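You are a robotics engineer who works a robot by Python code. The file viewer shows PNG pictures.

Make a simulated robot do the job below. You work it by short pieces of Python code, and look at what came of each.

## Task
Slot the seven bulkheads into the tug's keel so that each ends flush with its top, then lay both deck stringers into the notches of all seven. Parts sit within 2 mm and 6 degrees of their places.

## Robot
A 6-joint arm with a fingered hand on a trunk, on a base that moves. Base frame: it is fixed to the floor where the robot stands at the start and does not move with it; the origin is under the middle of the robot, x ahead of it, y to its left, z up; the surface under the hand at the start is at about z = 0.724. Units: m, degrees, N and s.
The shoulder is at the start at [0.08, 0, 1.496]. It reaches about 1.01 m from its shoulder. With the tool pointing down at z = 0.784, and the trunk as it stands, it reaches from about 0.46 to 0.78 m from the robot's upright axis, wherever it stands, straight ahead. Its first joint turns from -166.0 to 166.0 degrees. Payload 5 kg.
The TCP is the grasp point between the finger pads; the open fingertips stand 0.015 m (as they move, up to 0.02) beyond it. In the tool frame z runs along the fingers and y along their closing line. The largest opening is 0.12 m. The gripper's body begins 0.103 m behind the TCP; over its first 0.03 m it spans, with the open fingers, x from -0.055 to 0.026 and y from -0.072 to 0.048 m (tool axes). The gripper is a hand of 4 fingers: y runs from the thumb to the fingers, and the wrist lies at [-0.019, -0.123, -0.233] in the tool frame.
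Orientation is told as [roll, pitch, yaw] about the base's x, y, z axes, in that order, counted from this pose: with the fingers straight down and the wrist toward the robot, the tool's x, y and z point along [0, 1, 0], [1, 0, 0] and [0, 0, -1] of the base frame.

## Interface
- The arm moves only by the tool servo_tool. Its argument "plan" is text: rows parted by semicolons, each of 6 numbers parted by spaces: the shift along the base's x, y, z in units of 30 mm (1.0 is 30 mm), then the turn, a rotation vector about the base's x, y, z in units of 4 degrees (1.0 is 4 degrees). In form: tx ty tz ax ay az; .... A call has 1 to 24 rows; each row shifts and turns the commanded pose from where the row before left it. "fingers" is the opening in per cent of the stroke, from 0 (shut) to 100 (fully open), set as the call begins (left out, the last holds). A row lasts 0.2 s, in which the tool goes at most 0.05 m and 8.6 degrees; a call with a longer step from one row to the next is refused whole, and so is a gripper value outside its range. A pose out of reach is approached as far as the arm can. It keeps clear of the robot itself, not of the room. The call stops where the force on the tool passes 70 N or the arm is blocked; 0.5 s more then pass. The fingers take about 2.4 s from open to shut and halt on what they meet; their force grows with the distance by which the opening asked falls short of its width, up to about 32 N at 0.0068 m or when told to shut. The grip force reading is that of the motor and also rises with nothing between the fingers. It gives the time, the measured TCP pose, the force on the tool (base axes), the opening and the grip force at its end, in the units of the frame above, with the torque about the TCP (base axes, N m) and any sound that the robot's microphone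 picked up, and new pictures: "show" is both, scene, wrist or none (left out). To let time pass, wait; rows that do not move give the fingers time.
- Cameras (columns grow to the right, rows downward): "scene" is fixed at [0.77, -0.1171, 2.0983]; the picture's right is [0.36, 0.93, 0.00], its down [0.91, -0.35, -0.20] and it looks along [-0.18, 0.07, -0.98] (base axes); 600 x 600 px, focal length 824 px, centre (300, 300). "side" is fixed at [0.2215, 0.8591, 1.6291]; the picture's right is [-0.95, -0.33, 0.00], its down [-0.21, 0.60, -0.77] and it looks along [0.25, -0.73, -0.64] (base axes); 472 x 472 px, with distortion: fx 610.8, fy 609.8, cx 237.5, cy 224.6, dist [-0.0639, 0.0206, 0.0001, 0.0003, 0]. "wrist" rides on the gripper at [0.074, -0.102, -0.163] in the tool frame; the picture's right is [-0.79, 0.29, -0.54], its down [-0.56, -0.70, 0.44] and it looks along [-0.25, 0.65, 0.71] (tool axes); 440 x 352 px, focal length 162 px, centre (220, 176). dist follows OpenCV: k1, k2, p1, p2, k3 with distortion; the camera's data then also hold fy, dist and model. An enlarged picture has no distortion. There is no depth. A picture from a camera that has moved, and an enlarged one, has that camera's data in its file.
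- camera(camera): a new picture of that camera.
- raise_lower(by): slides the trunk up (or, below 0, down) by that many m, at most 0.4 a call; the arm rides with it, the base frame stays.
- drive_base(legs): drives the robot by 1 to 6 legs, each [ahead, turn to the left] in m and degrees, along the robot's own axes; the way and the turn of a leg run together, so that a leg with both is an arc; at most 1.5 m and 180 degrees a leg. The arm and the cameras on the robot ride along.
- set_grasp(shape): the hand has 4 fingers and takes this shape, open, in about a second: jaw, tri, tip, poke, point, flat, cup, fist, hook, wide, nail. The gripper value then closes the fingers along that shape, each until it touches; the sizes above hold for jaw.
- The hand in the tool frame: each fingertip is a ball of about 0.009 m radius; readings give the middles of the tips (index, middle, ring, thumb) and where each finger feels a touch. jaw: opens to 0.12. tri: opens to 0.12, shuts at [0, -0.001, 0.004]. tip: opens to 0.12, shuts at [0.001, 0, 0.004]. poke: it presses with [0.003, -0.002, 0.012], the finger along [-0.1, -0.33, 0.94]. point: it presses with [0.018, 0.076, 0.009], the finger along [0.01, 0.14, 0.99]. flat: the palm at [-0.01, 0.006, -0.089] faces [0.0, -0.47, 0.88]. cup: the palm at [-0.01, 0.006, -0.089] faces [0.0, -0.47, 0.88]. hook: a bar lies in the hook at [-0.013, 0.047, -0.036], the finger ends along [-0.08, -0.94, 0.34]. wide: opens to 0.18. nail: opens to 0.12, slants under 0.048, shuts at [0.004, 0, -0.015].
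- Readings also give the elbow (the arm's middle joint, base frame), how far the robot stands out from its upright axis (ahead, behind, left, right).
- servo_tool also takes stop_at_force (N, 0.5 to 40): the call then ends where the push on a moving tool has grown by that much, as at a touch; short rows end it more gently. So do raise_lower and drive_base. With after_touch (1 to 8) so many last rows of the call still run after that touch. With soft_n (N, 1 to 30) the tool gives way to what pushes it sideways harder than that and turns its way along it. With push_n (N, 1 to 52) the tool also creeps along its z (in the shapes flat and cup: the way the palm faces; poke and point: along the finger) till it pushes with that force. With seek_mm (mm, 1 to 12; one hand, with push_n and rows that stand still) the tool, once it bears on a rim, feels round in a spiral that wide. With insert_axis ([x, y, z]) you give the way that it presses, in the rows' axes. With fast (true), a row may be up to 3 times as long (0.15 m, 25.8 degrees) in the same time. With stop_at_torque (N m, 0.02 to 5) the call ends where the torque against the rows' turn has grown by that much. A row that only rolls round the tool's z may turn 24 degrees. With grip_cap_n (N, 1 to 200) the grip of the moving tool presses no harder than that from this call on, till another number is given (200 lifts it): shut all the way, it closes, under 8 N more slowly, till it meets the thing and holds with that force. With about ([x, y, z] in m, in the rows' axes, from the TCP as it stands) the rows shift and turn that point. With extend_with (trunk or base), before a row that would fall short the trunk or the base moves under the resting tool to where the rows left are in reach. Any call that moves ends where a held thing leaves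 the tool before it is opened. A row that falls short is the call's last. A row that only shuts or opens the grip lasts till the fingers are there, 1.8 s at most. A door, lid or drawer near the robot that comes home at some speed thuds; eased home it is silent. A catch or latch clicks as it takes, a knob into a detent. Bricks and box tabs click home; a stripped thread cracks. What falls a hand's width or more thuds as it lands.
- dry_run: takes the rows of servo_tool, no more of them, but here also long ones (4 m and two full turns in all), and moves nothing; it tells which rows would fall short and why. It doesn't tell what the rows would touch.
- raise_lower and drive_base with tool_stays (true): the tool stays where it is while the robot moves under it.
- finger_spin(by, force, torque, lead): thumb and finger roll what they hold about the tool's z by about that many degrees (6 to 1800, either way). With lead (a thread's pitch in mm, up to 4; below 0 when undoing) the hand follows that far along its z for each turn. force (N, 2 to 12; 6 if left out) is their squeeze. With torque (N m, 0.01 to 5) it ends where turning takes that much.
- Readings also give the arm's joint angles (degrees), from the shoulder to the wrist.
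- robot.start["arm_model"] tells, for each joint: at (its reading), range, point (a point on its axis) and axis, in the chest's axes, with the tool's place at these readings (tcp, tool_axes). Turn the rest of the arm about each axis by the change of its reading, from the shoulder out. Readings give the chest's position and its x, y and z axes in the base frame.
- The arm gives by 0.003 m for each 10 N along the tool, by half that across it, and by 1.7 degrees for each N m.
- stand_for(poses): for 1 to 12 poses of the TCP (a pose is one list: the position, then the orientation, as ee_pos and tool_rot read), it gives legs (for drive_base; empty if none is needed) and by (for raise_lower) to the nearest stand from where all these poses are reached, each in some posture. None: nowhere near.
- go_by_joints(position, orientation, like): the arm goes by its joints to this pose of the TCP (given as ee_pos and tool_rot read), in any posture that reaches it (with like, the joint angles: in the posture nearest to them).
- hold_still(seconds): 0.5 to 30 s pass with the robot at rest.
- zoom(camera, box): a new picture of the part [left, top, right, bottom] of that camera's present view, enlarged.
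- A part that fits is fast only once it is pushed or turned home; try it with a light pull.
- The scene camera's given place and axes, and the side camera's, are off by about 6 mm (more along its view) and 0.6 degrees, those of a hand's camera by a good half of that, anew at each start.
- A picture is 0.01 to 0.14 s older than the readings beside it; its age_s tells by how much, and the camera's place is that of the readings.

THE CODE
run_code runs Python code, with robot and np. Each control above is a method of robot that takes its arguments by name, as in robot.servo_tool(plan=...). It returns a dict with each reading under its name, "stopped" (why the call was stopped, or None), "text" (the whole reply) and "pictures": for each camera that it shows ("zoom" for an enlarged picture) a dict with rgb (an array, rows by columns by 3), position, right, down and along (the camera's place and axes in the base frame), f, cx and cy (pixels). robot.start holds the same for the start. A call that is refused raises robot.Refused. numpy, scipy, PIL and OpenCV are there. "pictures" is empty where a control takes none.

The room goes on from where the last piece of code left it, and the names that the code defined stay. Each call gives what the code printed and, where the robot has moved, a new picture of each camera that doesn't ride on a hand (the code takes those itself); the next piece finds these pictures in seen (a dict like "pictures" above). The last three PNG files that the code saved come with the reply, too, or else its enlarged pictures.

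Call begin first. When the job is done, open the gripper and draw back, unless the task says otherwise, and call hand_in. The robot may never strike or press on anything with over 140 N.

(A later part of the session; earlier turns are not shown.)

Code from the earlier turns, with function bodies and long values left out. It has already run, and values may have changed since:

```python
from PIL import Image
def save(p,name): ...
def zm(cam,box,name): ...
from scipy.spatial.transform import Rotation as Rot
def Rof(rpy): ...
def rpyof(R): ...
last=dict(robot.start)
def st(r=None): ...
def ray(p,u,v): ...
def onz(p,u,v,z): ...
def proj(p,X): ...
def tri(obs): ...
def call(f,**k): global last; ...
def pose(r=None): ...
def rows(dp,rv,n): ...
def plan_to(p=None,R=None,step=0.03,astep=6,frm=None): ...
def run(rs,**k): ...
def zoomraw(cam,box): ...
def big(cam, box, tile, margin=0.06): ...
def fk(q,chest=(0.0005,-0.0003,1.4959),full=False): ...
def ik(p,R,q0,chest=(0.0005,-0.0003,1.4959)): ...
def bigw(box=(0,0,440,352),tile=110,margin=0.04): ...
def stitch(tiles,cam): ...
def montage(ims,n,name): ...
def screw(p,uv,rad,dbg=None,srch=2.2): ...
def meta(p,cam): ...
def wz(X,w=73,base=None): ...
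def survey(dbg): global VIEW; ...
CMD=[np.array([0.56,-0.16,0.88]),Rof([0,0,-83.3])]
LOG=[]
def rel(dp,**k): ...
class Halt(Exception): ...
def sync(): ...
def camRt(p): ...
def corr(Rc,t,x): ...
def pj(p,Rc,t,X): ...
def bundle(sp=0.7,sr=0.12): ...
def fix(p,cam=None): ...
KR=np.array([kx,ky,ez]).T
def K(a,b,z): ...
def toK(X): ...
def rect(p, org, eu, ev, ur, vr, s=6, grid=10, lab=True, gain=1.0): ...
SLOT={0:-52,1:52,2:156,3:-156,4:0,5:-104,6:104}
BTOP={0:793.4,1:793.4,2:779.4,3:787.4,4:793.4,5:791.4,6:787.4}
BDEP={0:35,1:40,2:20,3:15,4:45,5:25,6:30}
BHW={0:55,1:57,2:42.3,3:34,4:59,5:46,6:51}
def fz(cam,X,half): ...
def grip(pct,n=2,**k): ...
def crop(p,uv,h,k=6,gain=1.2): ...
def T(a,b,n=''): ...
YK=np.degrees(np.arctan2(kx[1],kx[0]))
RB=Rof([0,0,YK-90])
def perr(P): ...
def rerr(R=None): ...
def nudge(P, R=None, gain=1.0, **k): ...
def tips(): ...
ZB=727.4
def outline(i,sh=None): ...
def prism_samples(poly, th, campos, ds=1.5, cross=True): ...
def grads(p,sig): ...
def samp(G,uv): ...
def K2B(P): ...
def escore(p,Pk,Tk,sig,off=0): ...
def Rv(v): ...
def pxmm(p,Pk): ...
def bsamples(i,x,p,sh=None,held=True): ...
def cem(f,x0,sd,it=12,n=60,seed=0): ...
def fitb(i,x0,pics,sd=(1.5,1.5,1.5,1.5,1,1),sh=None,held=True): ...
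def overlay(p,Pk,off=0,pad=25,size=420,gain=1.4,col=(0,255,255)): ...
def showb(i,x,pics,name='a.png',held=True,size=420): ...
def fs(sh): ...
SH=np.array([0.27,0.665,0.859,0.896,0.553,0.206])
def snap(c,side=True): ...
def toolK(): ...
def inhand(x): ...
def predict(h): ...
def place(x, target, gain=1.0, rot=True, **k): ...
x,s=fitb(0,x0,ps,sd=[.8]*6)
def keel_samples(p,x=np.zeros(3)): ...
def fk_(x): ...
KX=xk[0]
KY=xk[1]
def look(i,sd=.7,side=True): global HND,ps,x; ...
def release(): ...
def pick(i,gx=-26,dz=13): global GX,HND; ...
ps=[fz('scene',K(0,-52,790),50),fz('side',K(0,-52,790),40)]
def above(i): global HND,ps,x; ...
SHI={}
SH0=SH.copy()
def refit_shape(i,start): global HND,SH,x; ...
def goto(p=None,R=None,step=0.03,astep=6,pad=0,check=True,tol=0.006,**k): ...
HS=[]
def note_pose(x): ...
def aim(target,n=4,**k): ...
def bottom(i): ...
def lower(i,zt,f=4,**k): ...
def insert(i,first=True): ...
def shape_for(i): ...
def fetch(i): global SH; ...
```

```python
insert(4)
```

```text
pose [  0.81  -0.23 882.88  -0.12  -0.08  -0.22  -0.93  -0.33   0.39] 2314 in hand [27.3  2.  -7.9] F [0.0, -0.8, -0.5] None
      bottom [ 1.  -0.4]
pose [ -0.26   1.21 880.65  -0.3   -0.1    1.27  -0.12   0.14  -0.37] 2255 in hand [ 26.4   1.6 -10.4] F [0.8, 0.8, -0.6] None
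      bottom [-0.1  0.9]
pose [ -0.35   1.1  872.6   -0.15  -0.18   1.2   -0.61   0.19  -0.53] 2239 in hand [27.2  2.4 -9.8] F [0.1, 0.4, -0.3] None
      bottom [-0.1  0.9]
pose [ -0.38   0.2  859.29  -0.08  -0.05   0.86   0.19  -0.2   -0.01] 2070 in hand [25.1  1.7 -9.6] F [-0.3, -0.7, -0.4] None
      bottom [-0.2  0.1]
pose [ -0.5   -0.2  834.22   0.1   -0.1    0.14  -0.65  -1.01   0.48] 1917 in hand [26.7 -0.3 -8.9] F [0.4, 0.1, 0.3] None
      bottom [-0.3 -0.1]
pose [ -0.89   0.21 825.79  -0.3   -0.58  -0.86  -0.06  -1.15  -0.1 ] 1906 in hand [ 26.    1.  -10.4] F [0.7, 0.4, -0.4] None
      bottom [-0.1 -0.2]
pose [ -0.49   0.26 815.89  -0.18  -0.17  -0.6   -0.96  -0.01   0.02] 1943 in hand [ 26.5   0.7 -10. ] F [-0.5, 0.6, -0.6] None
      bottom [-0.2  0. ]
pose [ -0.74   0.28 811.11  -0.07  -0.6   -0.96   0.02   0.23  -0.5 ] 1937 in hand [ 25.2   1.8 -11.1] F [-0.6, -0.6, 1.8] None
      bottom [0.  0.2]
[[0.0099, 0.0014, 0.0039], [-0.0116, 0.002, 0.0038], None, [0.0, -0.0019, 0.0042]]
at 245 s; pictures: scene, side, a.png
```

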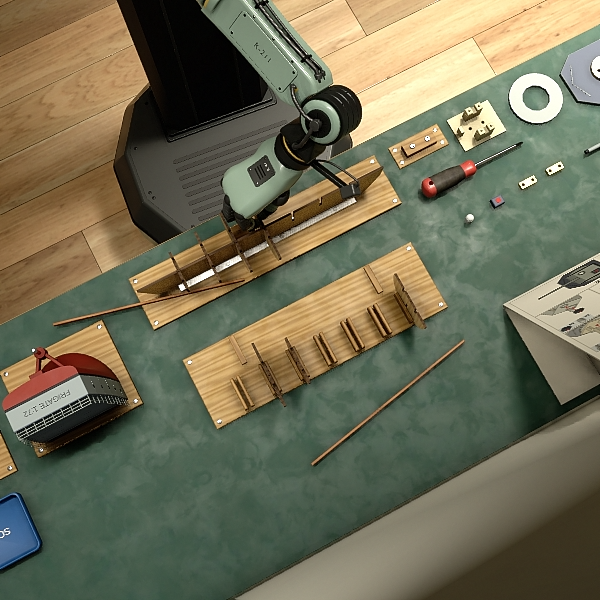

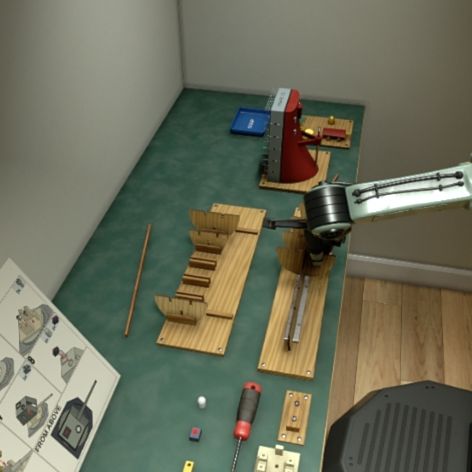

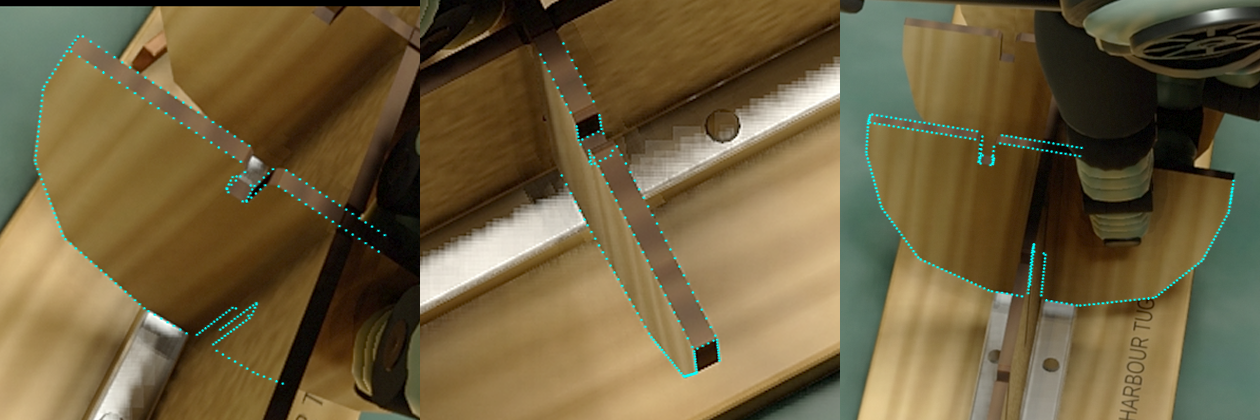

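```python
release(); fetch(1)
```

```text
open 0.0181 [-0.1, 0.0, 1.0] None
at grasp [0.6 1.5 0.6] [0.1  0.2  0.08] [-0.1, -0.1, 0.0] None
grip 14.7 [-0.1, -0.1, -0.6] [[0.0112, 0.0018, 0.0038], [-0.0113, 0.0019, 0.0036], None, [0.0002, -0.0013, 0.0043]]
[[0.0123, 0.0018, 0.0043], [-0.0114, 0.0014, 0.0043], None, [0.0003, -0.002, 0.0041]]
first [ 59.75  50.17 891.51   1.85  -1.58  -0.14  -1.35   0.57  -0.31] 2588 [25.2  1.7 -9. ]
pose [ -0.54  52.97 885.98   0.12   0.12  -0.12  -0.22   0.03   0.46] 2439 in hand [24.8  1.2 -7.8] F [-0.5, -0.3, -0.5] None
at 267 s; pictures: scene, side, a.png
```

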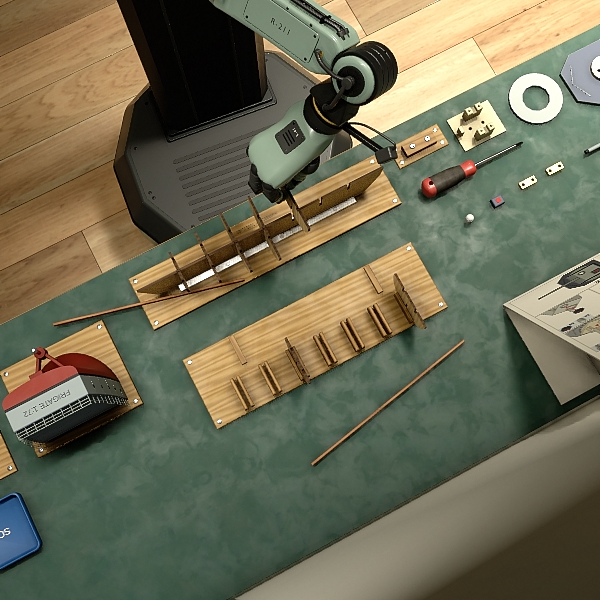

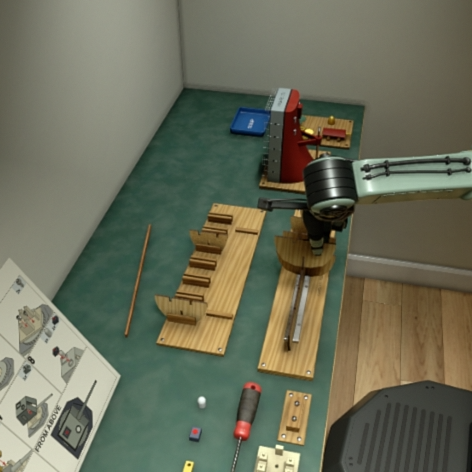

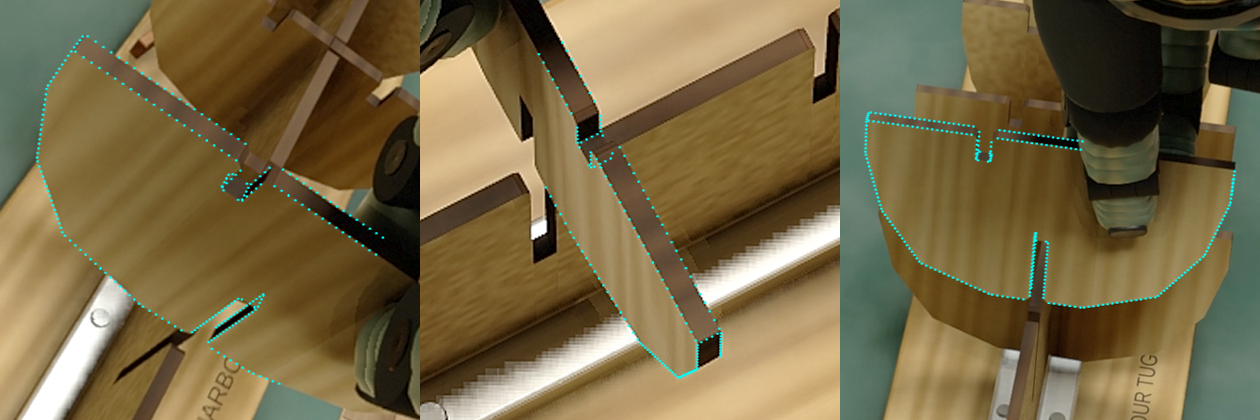

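```python
insert(1)
```

```text
pose [ -0.07  50.98 883.47  -0.04   0.15  -2.76  -0.85   0.66  -0.47] 2492 in hand [25.2  3.6 -8.3] F [-0.4, 0.1, 0.2] None
      bottom [-0.2 -1.1]
pose [  0.26  51.59 879.11   0.44   0.45  -0.42   0.46   0.18  -0.97] 2364 in hand [24.2  3.  -8.6] F [-0.3, -0.5, -1.7] None
      bottom [-0.2  0.1]
pose [  0.48  51.51 872.28   0.43   0.49  -0.33   0.12  -0.23  -0.14] 2415 in hand [25.   3.  -7.1] F [-0.1, 0.7, -0.4] None
      bottom [-0. -0.]
pose [  0.72  51.57 852.9   -0.14   0.66  -0.08  -0.76  -0.24   0.21] 2039 in hand [26.3  2.1 -7. ] F [-1.2, -0.8, 0.4] None
      bottom [ 0.  -0.6]
pose [ -0.13  52.49 840.03  -0.38   0.16   0.37  -1.12  -0.42   0.  ] 1918 in hand [25.2  3.1 -7.6] F [0.1, -0.2, 0.0] None
      bottom [-0.3  0. ]
STOPPED stopped in row 5: the force on the tool changed by as much as was asked; the commanded pose now lies on the row's line, as far along as the tool got
pose [  0.01  52.18 835.34   0.09  -0.47   0.84  -0.    -0.79   0.58] 1901 in hand [25.4  1.  -6.7] F [-0.6, 0.8, -0.1] stopped in row 5: the force on the tool changed by as much as was asked; the commanded pose now lies on the row's line, as far along as the tool got
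      bottom [0.6 0.3]
caught; back off
pose [ -0.62  52.46 839.34  -0.32  -0.06   0.28  -0.03   0.55  -0.52] 1955 in hand [23.8  2.6 -6.6] F [0.7, 0.1, -0.8] None
pose [  0.51  52.21 831.26   0.13   0.5   -0.09   0.54   0.54  -0.64] 1919 in hand [23.3  3.2 -8.5] F [0.0, 0.9, -0.7] None
      bottom [-0.   0.3]
pose [ -0.36  52.17 815.74   0.17  -0.14   0.    -0.18  -0.16   0.02] 1953 in hand [24.2  1.4 -6.9] F [-1.2, -0.4, 0.1] None
      bottom [-0.1  0.4]
pose [ -1.16  52.15 811.08   0.16  -1.1    0.15   0.19   0.36  -0.81] 1913 in hand [23.7  1.7 -8.8] F [1.0, 0.2, 1.9] None
      bottom [0.2 0.3]
[[0.0108, 0.002, 0.0035], [-0.0119, 0.0024, 0.0048], None, [-0.0008, -0.0019, 0.0036]]
at 283 s; pictures: scene, side, a.png
```

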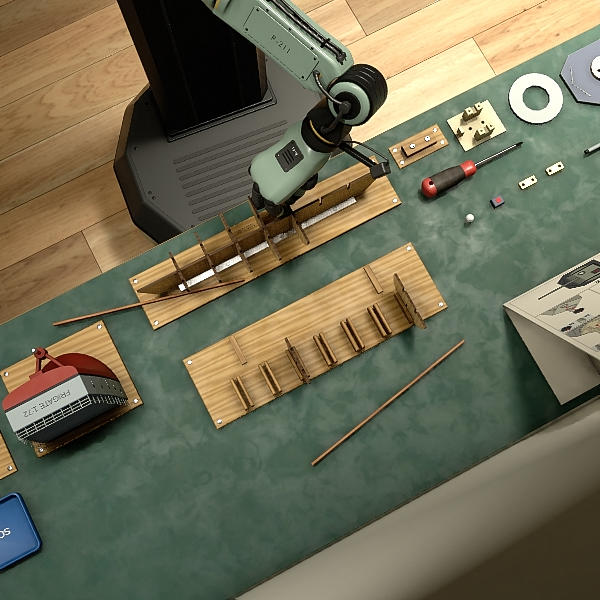

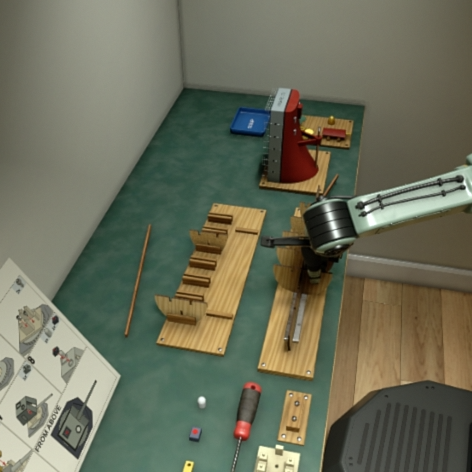

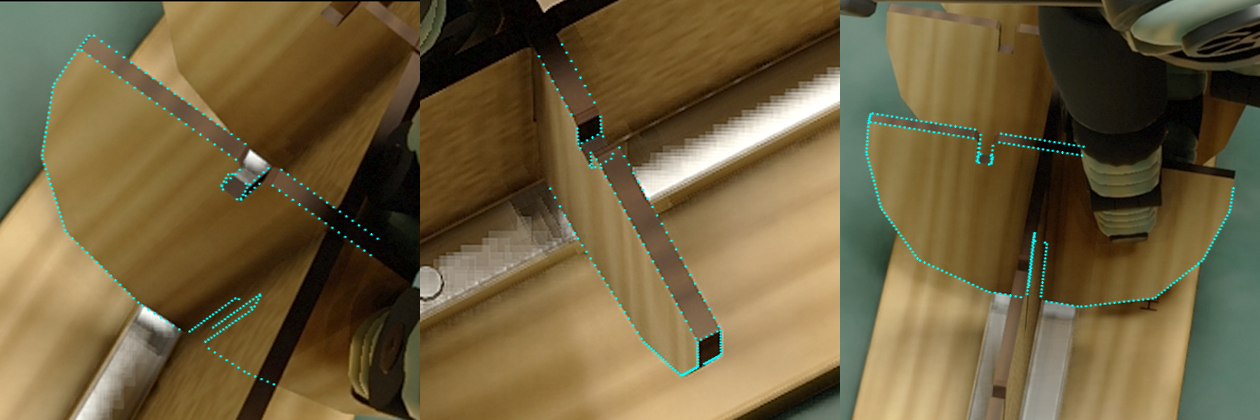

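```python
release(); fetch(6)
```

```text
open 0.019 [-0.4, -0.5, -0.4] [[0.022, 0.0294, -0.0086], None, None, None]
at grasp [-0.4  0.5  0.6] [0.2  0.2  0.18] [-0.3, -0.2, -0.7] None
grip 15.5 [0.0, -0.6, 0.1] [[0.0109, 0.0009, 0.0042], [-0.0121, 0.0002, 0.0051], None, [-0.0003, -0.0025, 0.0027]]
[[0.0103, 0.0001, 0.0039], [-0.0101, -0.0002, 0.0035], None, [-0.0002, -0.003, 0.0041]]
first [ 60.34 100.36 885.28   2.99   0.02  -3.5    0.49   0.19  -0.15] 2418 [26.2  2.  -5.7]
pose [  0.96 102.85 879.67   0.14   0.17  -0.48   0.09  -0.65  -0.12] 2251 in hand [26.4  1.  -6.2] F [0.7, 0.0, -0.2] None
at 303 s; pictures: scene, side, a.png
```

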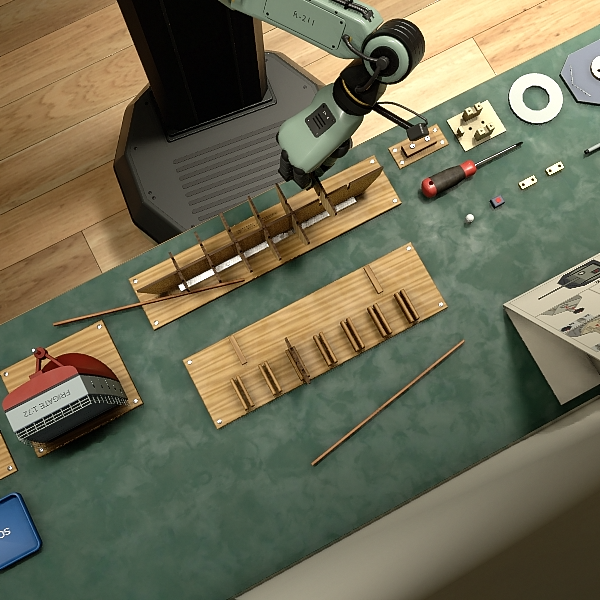

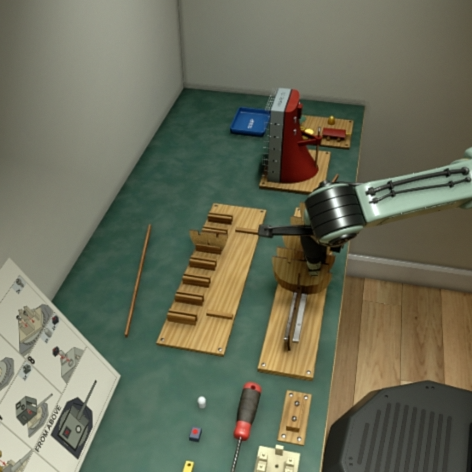

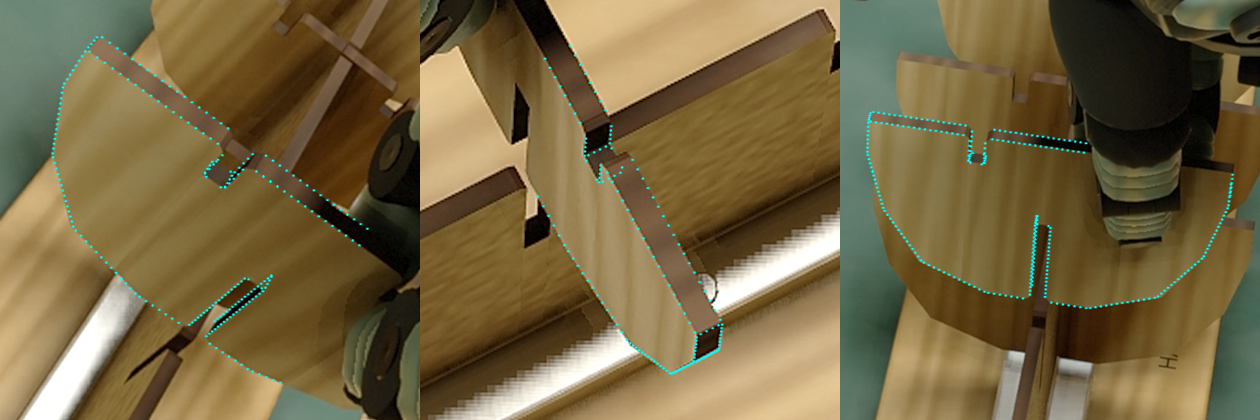

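```python
insert(6)
```

```text
pose [ -0.46 105.4  875.66   0.97   1.22  -1.56   0.79  -1.53  -0.24] 2032 in hand [24.9  1.5 -6.4] F [-0.3, -0.8, -0.1] None
      bottom [-1.7  2.4]
pose [ -0.44 105.15 873.29   0.42   0.33  -0.37   0.01   0.22  -1.38] 2135 in hand [25.5  2.4 -7.6] F [0.1, -0.3, -0.1] None
      bottom [-0.7  1.6]
pose [ -0.66 104.29 865.07   0.07   0.23  -0.51   0.25   0.06  -0.57] 2314 in hand [26.7  3.4 -5.9] F [0.4, -0.3, 0.0] None
      bottom [-0.8  0.4]
STOPPED stopped in row 10: the force on the tool changed by as much as was asked; the commanded pose now lies on the row's line, as far along as the tool got
pose [ -1.29 103.76 850.61   1.55  -1.75   0.89   0.54  -0.97  -0.31] 2100 in hand [25.2  2.  -6.5] F [0.8, 0.4, -0.4] stopped in row 10: the force on the tool changed by as much as was asked; the commanded pose now lies on the row's line, as far along as the tool got
      bottom [0.6 1.4]
caught; back off
pose [ -1.69 104.24 854.32   1.09  -1.9    0.52   0.51  -0.45  -0.72] 2173 in hand [23.8  2.3 -7.4] F [2.4, -0.6, -1.4] None
STOPPED stopped in row 3: the force on the tool changed by as much as was asked; the commanded pose now lies on the row's line, as far along as the tool got
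pose [ -1.2  104.15 853.14   1.09  -1.52   0.93   0.45  -0.81  -0.03] 2145 in hand [25.3  2.1 -6.9] F [-0.1, 0.0, -0.9] stopped in row 3: the force on the tool changed by as much as was asked; the commanded pose now lies on the row's line, as far along as the tool got
      bottom [0.5 1.3]
caught; back off
pose [  0.2  104.16 856.37   0.83  -0.13   1.33  -0.24   0.11  -1.46] 2062 in hand [26.5  2.6 -7. ] F [-0.3, -1.2, 0.3] None
pose [  0.67 103.61 842.91   0.43   0.19   1.31   0.53  -0.31  -0.53] 1897 in hand [24.9  2.7 -6.7] F [0.5, -0.5, 0.3] None
      bottom [0.5 0. ]
pose [ -0.01 104.39 836.26  -0.39  -0.47  -0.41   0.04  -0.13  -0.53] 1904 in hand [25.4  3.  -6.5] F [0.4, 0.2, 0.3] None
      bottom [ 0.5 -0. ]
pose [ -0.58 104.34 816.83  -0.26  -0.45  -0.79  -0.22   0.38  -0.95] 1690 in hand [26.5  4.7 -7. ] F [0.9, -0.1, 0.0] None
      bottom [-0.   0.1]
pose [ -0.59 103.9  811.06  -0.12  -0.74  -0.24  -0.51  -0.03   0.27] 1745 in hand [26.2  4.4 -7.2] F [0.5, 0.8, 0.6] None
      bottom [ 0.3 -0.2]
[[0.0117, 0.002, 0.0036], [-0.0101, 0.0005, 0.004], None, [0.0001, -0.0028, 0.0027]]
at 321 s; pictures: scene, side, a.png
```

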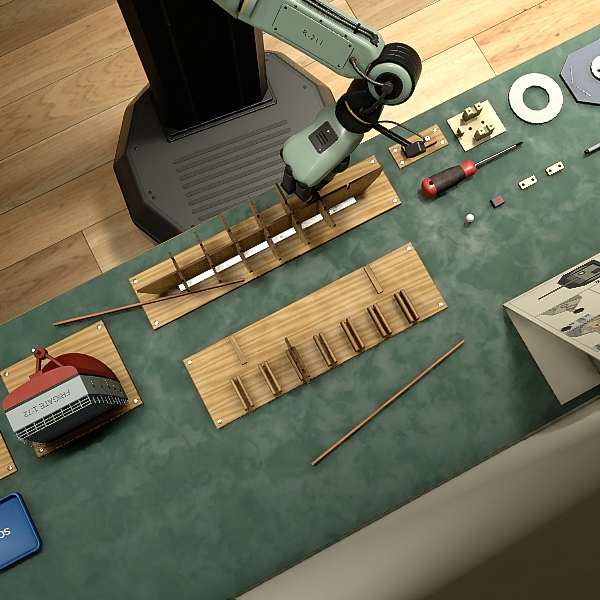

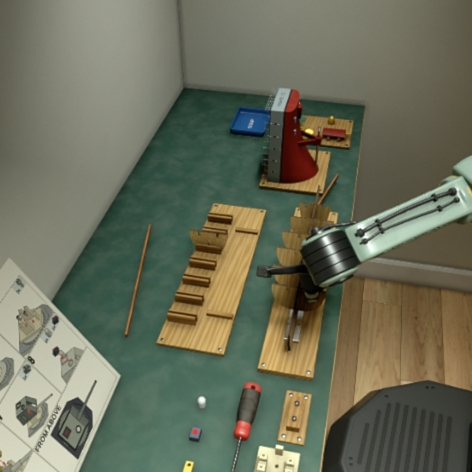

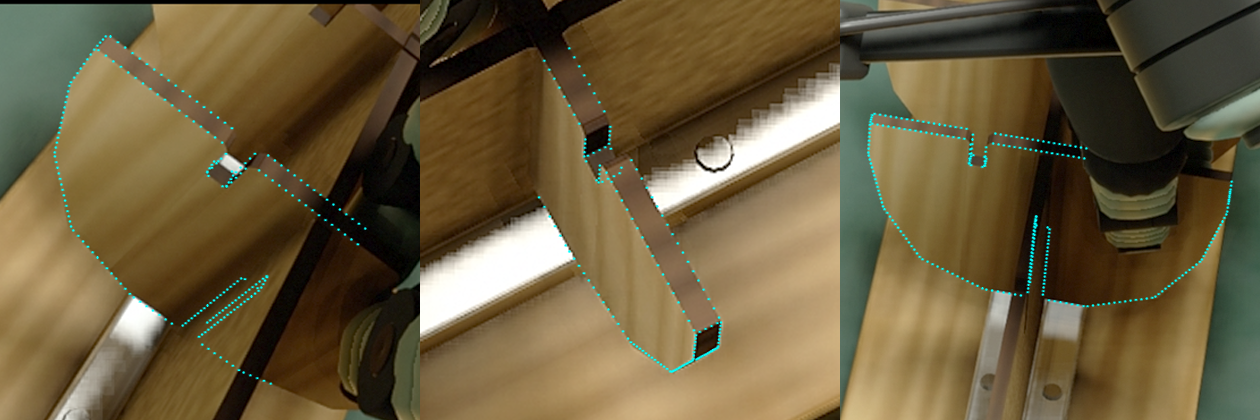

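```python
release(); fetch(2); print(last['joint angles'])
```

```text
open 0.0194 [0.5, 0.0, 0.0] None
at grasp [ 1.2  1.3 -1.6] [ 0.1   0.3  -0.02] [-0.4, -0.1, 0.6] None
grip 15.0 [0.4, -1.0, 0.1] [[0.0111, 0.0011, 0.0052], [-0.0118, 0.0012, 0.0053], None, [-0.0007, -0.0028, 0.0027]]
[[0.0101, 0.0012, 0.0055], [-0.012, 0.0013, 0.0046], None, [-0.0015, -0.0029, 0.0033]]
first [ 61.79 153.51 878.08   3.09  -0.55  -0.36  -0.35   0.06   0.19] 2015 [24.1  0.6 -8.2]
pose [ -1.59 158.69 872.61  -0.04  -0.62   0.77  -0.04  -0.04  -0.01] 1805 in hand [22.8 -0.8 -9.7] F [0.4, 0.0, 0.3] None
[-46.6, -5.1, 0.0, 95.5, -32.5, -114.7, 121.9]
at 343 s; pictures: scene, side, a.png
```

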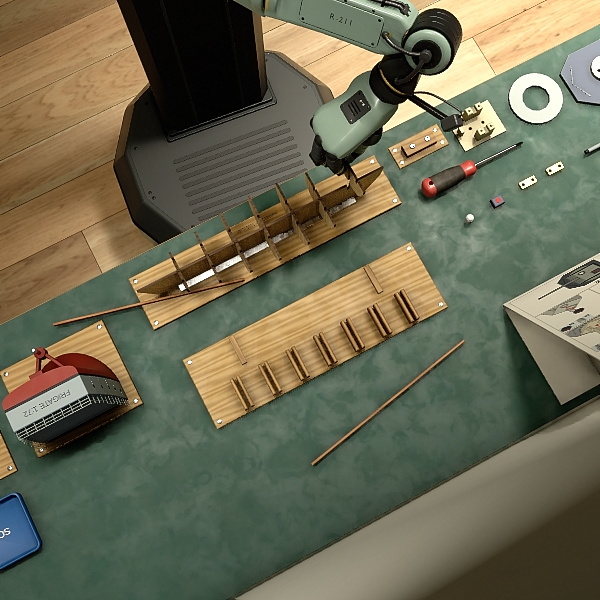

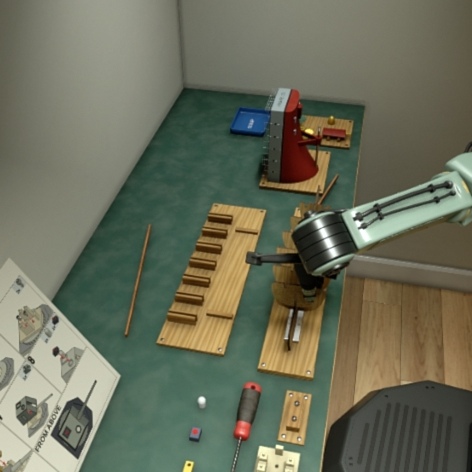

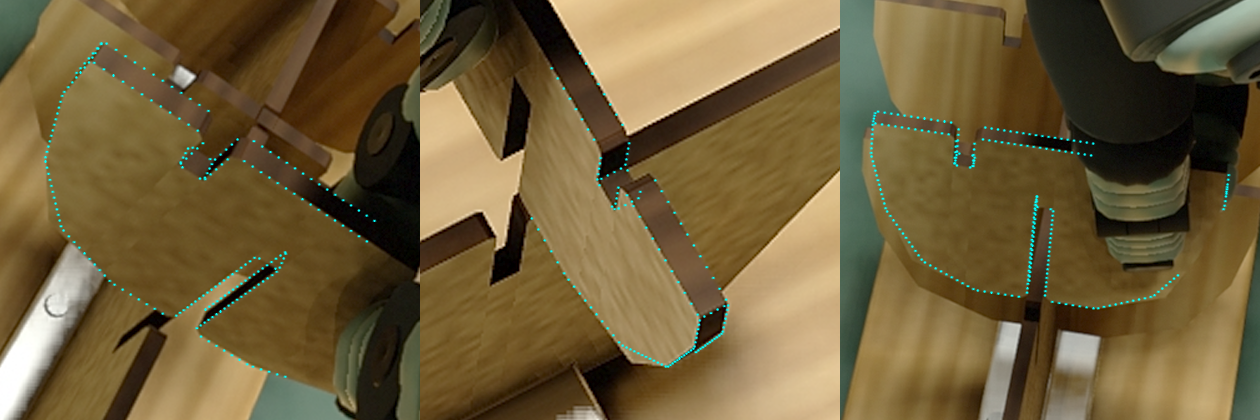

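```python
lower(2,869); HS[:]=HS[-1:]; insert(2)
```

```text
pose [  1.18 156.77 867.9   -0.13   0.    -0.05  -0.29   0.22  -0.04] 1801 in hand [23.9  0.  -9.6] F [-1.2, 0.5, 0.1] None
      bottom [1.2 0.6]
pose [  1.15 156.76 868.    -0.12  -0.01  -0.06  -0.29   0.13   0.07] 1796 in hand [23.9 -0.  -9.6] F [0.4, 0.3, 0.5] None
      bottom [1.2 0.6]
pose [ -0.46 155.87 866.8   -0.09   0.03  -0.07  -0.53  -0.47   0.06] 1785 in hand [23.9 -1.4 -8.9] F [-0.8, -0.2, -0.4] None
      bottom [-0.4 -0.2]
pose [ -1.94 155.56 856.79   0.61   0.02   0.48   0.5   -1.04   0.19] 1797 in hand [22.5 -1.5 -9.6] F [-0.5, 0.5, -0.4] None
      bottom [-1.9  0.1]
pose [ -1.22 155.47 845.16   0.73   0.99   0.39   0.36  -0.49  -0.1 ] 1636 in hand [23.5 -0.2 -9.9] F [-0.5, 0.1, 0.4] None
      bottom [-2.1  0.1]
pose [ -0.06 155.05 834.13  -0.04  -0.83   1.17  -1.21  -0.58   0.18] 1478 in hand [23.9 -1.5 -9.3] F [0.7, 0.2, -0.3] None
      bottom [ 0.8 -1. ]
STOPPED stopped in row 5: the force on the tool changed by as much as was asked; the commanded pose now lies on the row's line, as far along as the tool got
pose [  0.12 156.31 828.78  -0.37  -0.84   1.2   -0.16  -0.41   0.02] 1405 in hand [24.3 -1.1 -8.5] F [-0.3, -1.0, -0.6] stopped in row 5: the force on the tool changed by as much as was asked; the commanded pose now lies on the row's line, as far along as the tool got
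      bottom [ 1. -0.]
caught; back off
pose [  0.5  155.87 832.64   0.07  -0.07   1.2    0.35  -0.14  -0.34] 1464 in hand [23.4 -0.5 -7.5] F [-0.5, -0.6, -1.3] None
pose [ -0.46 156.08 825.31   0.13  -0.13  -0.38  -0.4   -0.04  -0.36] 1286 in hand [ 24.7  -1.5 -10.5] F [-0.3, -0.5, 0.1] None
      bottom [-0.3  0.2]
pose [ -0.31 156.12 815.69   0.14   0.23  -0.29  -1.08  -0.16   0.44] 1288 in hand [24.6 -1.  -9.2] F [0.0, 0.0, 0.9] None
      bottom [-0.4  0.2]
pose [ -0.29 156.02 811.03  -0.06  -0.27  -0.16  -0.55   0.3    0.12] 1364 in hand [23.8 -0.7 -9.4] F [-1.2, 0.3, 4.0] None
      bottom [ 0. -0.]
[[0.0114, -0.0006, 0.0036], [-0.0118, 0.0013, 0.0055], None, [-0.0008, -0.0044, 0.0033]]
at 358 s; pictures: scene, side, a.png
```

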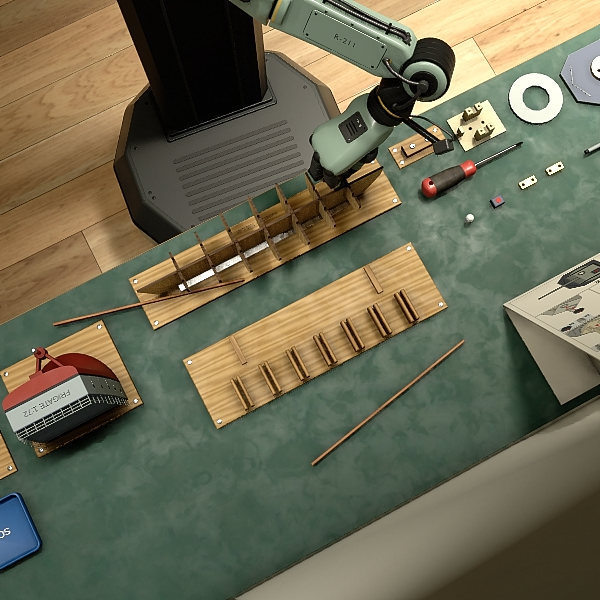

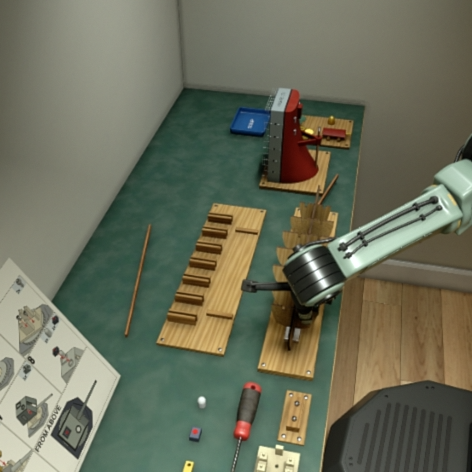

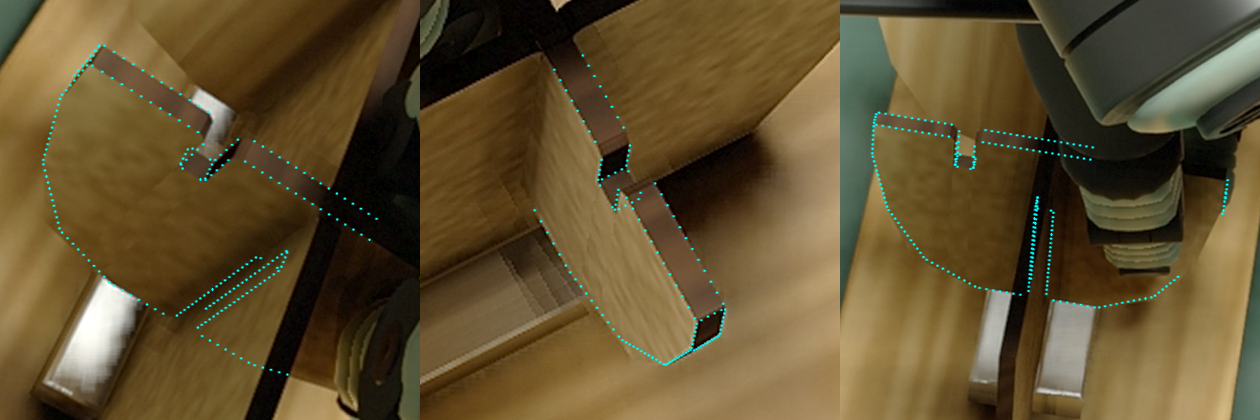

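```python
release()
goto([0.47,0.03,0.90],RB); goto([0.52,-0.05,0.98],[0,0,-40]); goto([0.52,-0.2,1.08],[0,0,-10]); goto([0.494,-0.38,1.12],[0,0,0])
S1=fix(big('scene',[120,140,410,330],100)); D1=fix(big('side',[255,165,350,365],79))
BP={}
def measure_all(pics):
    global SH
    for i in sorted(SLOT,key=SLOT.get):
        SH=SHI.get(i,shape_for(i)); xx,s=fitb(i,np.array([KX,SLOT[i],811.05,0,0,0]),pics,sd=[.35,.3,.3,.3,.35,.5],held=False); BP[i]=xx[:6]; print(i,SLOT[i],xx[:6].round(2))
measure_all([S1,D1])
save(D1,'b.png'); Image.fromarray(rect(S1,[0,0,811],[0,1,0],[-1,0,0],(-180,180),(-65,65),s=4,grid=20,gain=1.3)).save('a.png')
```

```text
open 0.0176 [-0.8, -0.4, 0.0] None
Traceback (most recent call last):
  File "code44", line 2, in <module>
    release()
    ~~~~~~~^^
  File "code29", line 5, in release
    rel([0,0,0.035],step=0.02)
    ~~~^^^^^^^^^^^^^^^^^^^^^^^
  File "code12", line 17, in rel
    def rel(dp,**k): return goto(CMD[0]+np.array(dp),**k)
                            ~~~~^^^^^^^^^^^^^^^^^^^^^^^^^
  File "code34", line 8, in goto
    if 'every row is in reach' not in t: raise Halt(t)
                                         ^^^^^^^^^^^^^
Halt: would fall short: row 2 (row 2: joint 5 at its end (1 is at the shoulder); short by 0.006 m and 0.0 degrees; no clear posture reaches the last pose from here; it does with the base -0.1 m ahead and 0.0 to the left; it does with the tool turned by [15.0, 1.0, 0.0] degrees about the base axes; with extend_with the robot looks for a place from which the rows are in reach)
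fingertips at the last pose, as now bent (base frame): [[0.363, 0.098, 0.861], [0.341, 0.096, 0.861], [0.318, 0.124, 0.931], [0.348, 0.134, 0.86]]
at 363 s; pictures: scene, side
```

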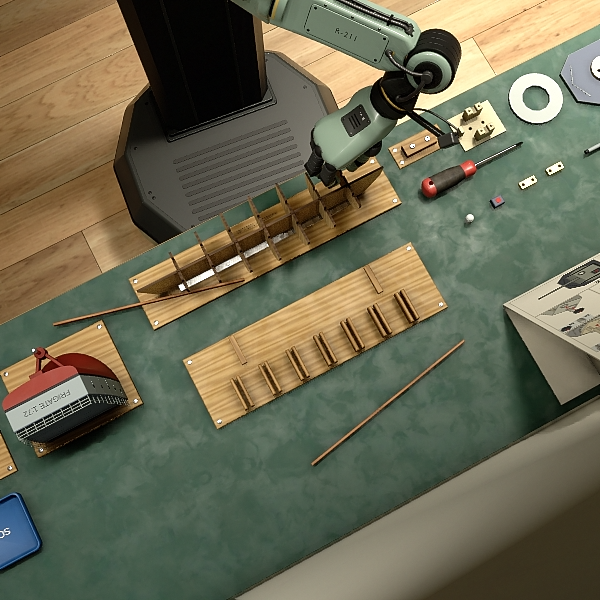

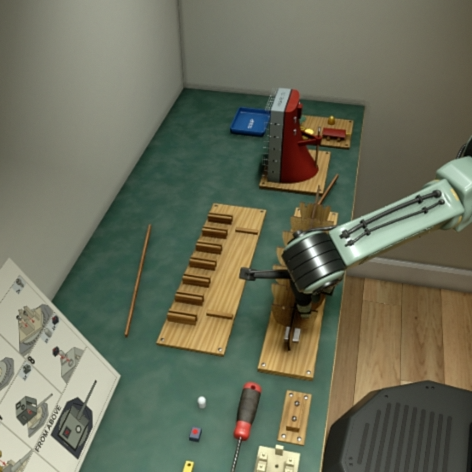

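```python
print(toK(CMD[0])); rel([0,0,0.018],step=0.01)
goto([0.47,0.03,0.89],RB); goto([0.52,-0.05,0.98],[0,0,-40]); goto([0.52,-0.2,1.08],[0,0,-10]); goto([0.494,-0.38,1.12],[0,0,0])
S1=fix(big('scene',[120,140,410,330],100)); D1=fix(big('side',[255,165,350,365],79))
BP={}
def measure_all(pics):
    global SH
    for i in sorted(SLOT,key=SLOT.get):
        SH=SHI.get(i,shape_for(i)); xx,s=fitb(i,np.array([KX,SLOT[i],811.05,0,0,0]),pics,sd=[.35,.3,.3,.3,.35,.5],held=False); BP[i]=xx[:6]; print(i,SLOT[i],xx[:6].round(2))
measure_all([S1,D1])
save(D1,'b.png'); Image.fromarray(rect(S1,[0,0,811],[0,1,0],[-1,0,0],(-180,180),(-65,65),s=4,grid=20,gain=1.3)).save('a.png')
```

```text
[-23.21514864 155.68132695 830.93410396]
3 -156 [  -0.12 -156.19  811.25   -0.2     0.29   -1.51]
5 -104 [   0.05 -103.94  811.12    0.72   -0.02   -0.28]
0 -52 [ -0.17 -52.21 811.14  -0.02  -0.1    0.29]
4 0 [ -0.17   0.2  811.12   0.02  -0.03  -1.17]
1 52 [ -0.24  52.27 811.08  -0.01  -0.04   0.02]
6 104 [ -0.19 103.89 811.01  -0.09   0.06  -0.11]
2 156 [ -0.15 155.97 811.07  -0.05  -0.09   0.19]
at 371 s; pictures: scene, side, b.png, a.png
```

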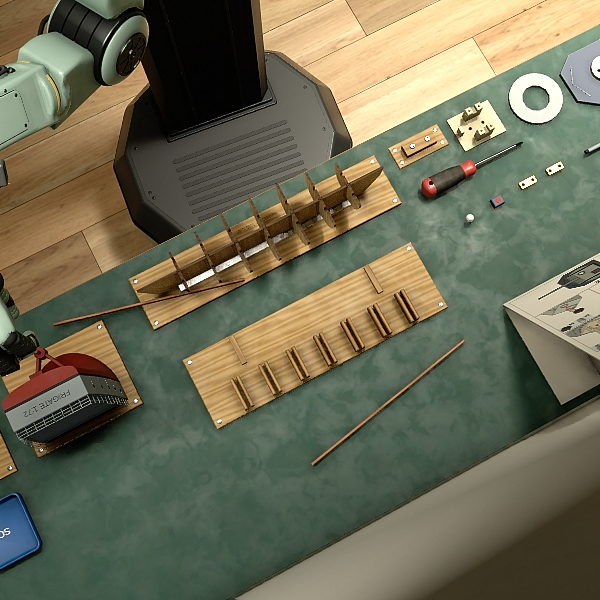

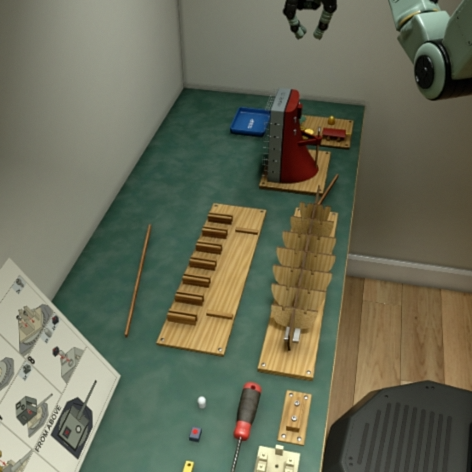

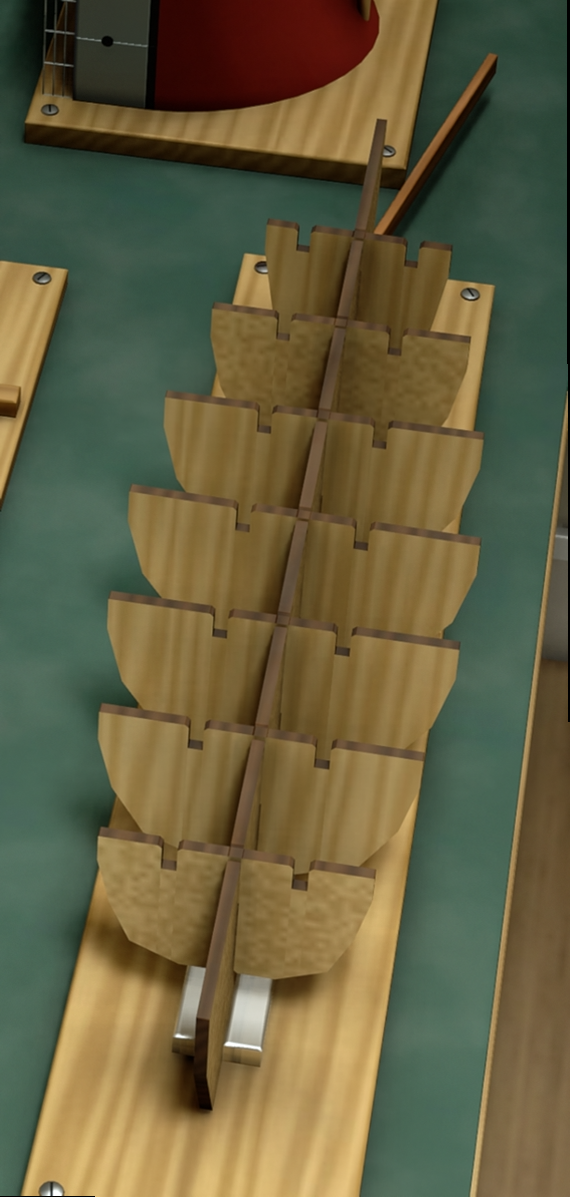

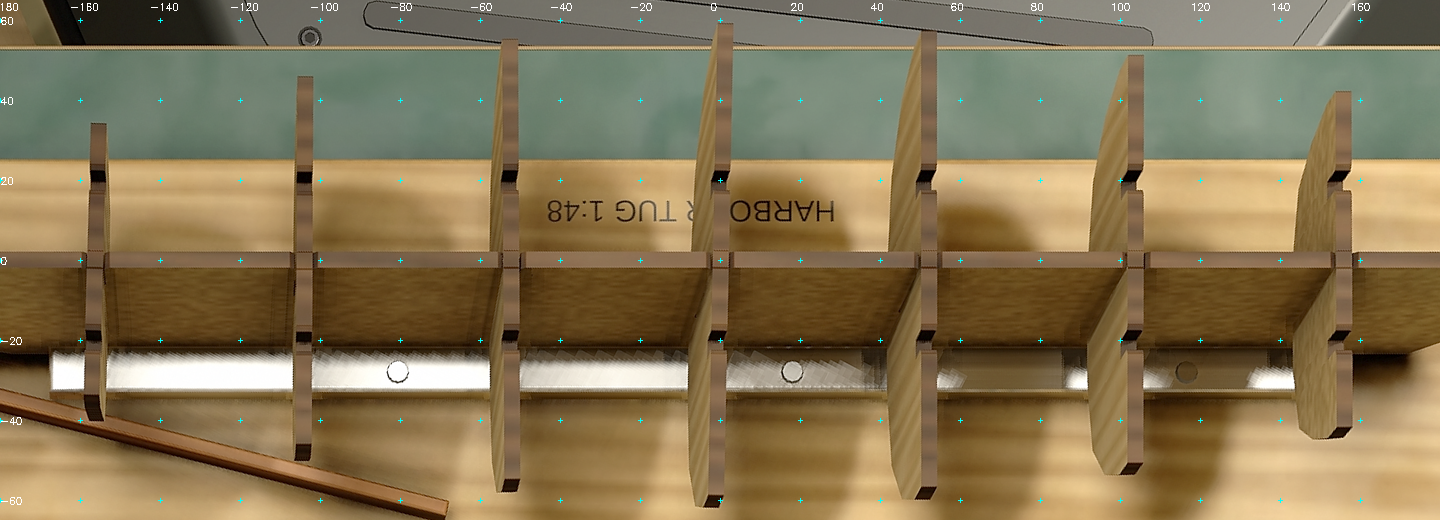

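```python
def PZ(P,yaw): return [float(v) for v in K(*P)]+[0,0,float(yaw)]
poses=dict(placeN=PZ((-20,-26,817),YK),placeNhi=PZ((-20,-26,850),YK),placeF=PZ((20,-26,817),YK),pickA=PZ((-7,-272,743),YK-14.1),pickAhi=PZ((60,-272,850),YK-14.1),rest=PZ((150,-47,745),YK),pickB=PZ((346,27,735),YK+10.7))
for k,p in poses.items():
    r=robot.stand_for(poses=[p]); print(k,np.round(p,3),r['text'][:200].replace('\n',' | '))
print(robot.stand_for(poses=list(poses.values()))['text'])
F1=fix(big('scene',[0,315,150,460],100)); F2=fix(big('side',[250,75,345,200],79))
montage([F1['rgb'],F2['rgb']],2,'a.png'); print(F1['rgb'].shape,F2['rgb'].shape)
```

```text
placeN [ 0.375 -0.064  0.817  0.     0.     6.716] legs: [[-0.075, 0.0]] | by: 0.0
placeNhi [ 0.375 -0.064  0.85   0.     0.     6.716] legs: [[-0.075, 0.0]] | by: 0.0
placeF [ 0.415 -0.06   0.817  0.     0.     6.716] legs: [[-0.075, 0.0]] | by: 0.0
pickA [ 0.417 -0.307  0.743  0.     0.    -7.384] legs: [] | by: -0.1
pickAhi [ 0.483 -0.299  0.85   0.     0.    -7.384] legs: [] | by: -0.1
rest [ 0.546 -0.065  0.745  0.     0.     6.716] legs: [] | by: -0.1
pickB [ 0.732  0.031  0.735  0.     0.    17.416] legs: [[0.075, 0.0]] | by: -0.2
legs: [[0.0, 26.6], [0.1677, 0.0], [0.0, -26.6]]
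by: -0.2
(870, 900, 3) (747, 568, 3)
at 371 s; pictures: scene, side, a.png
```

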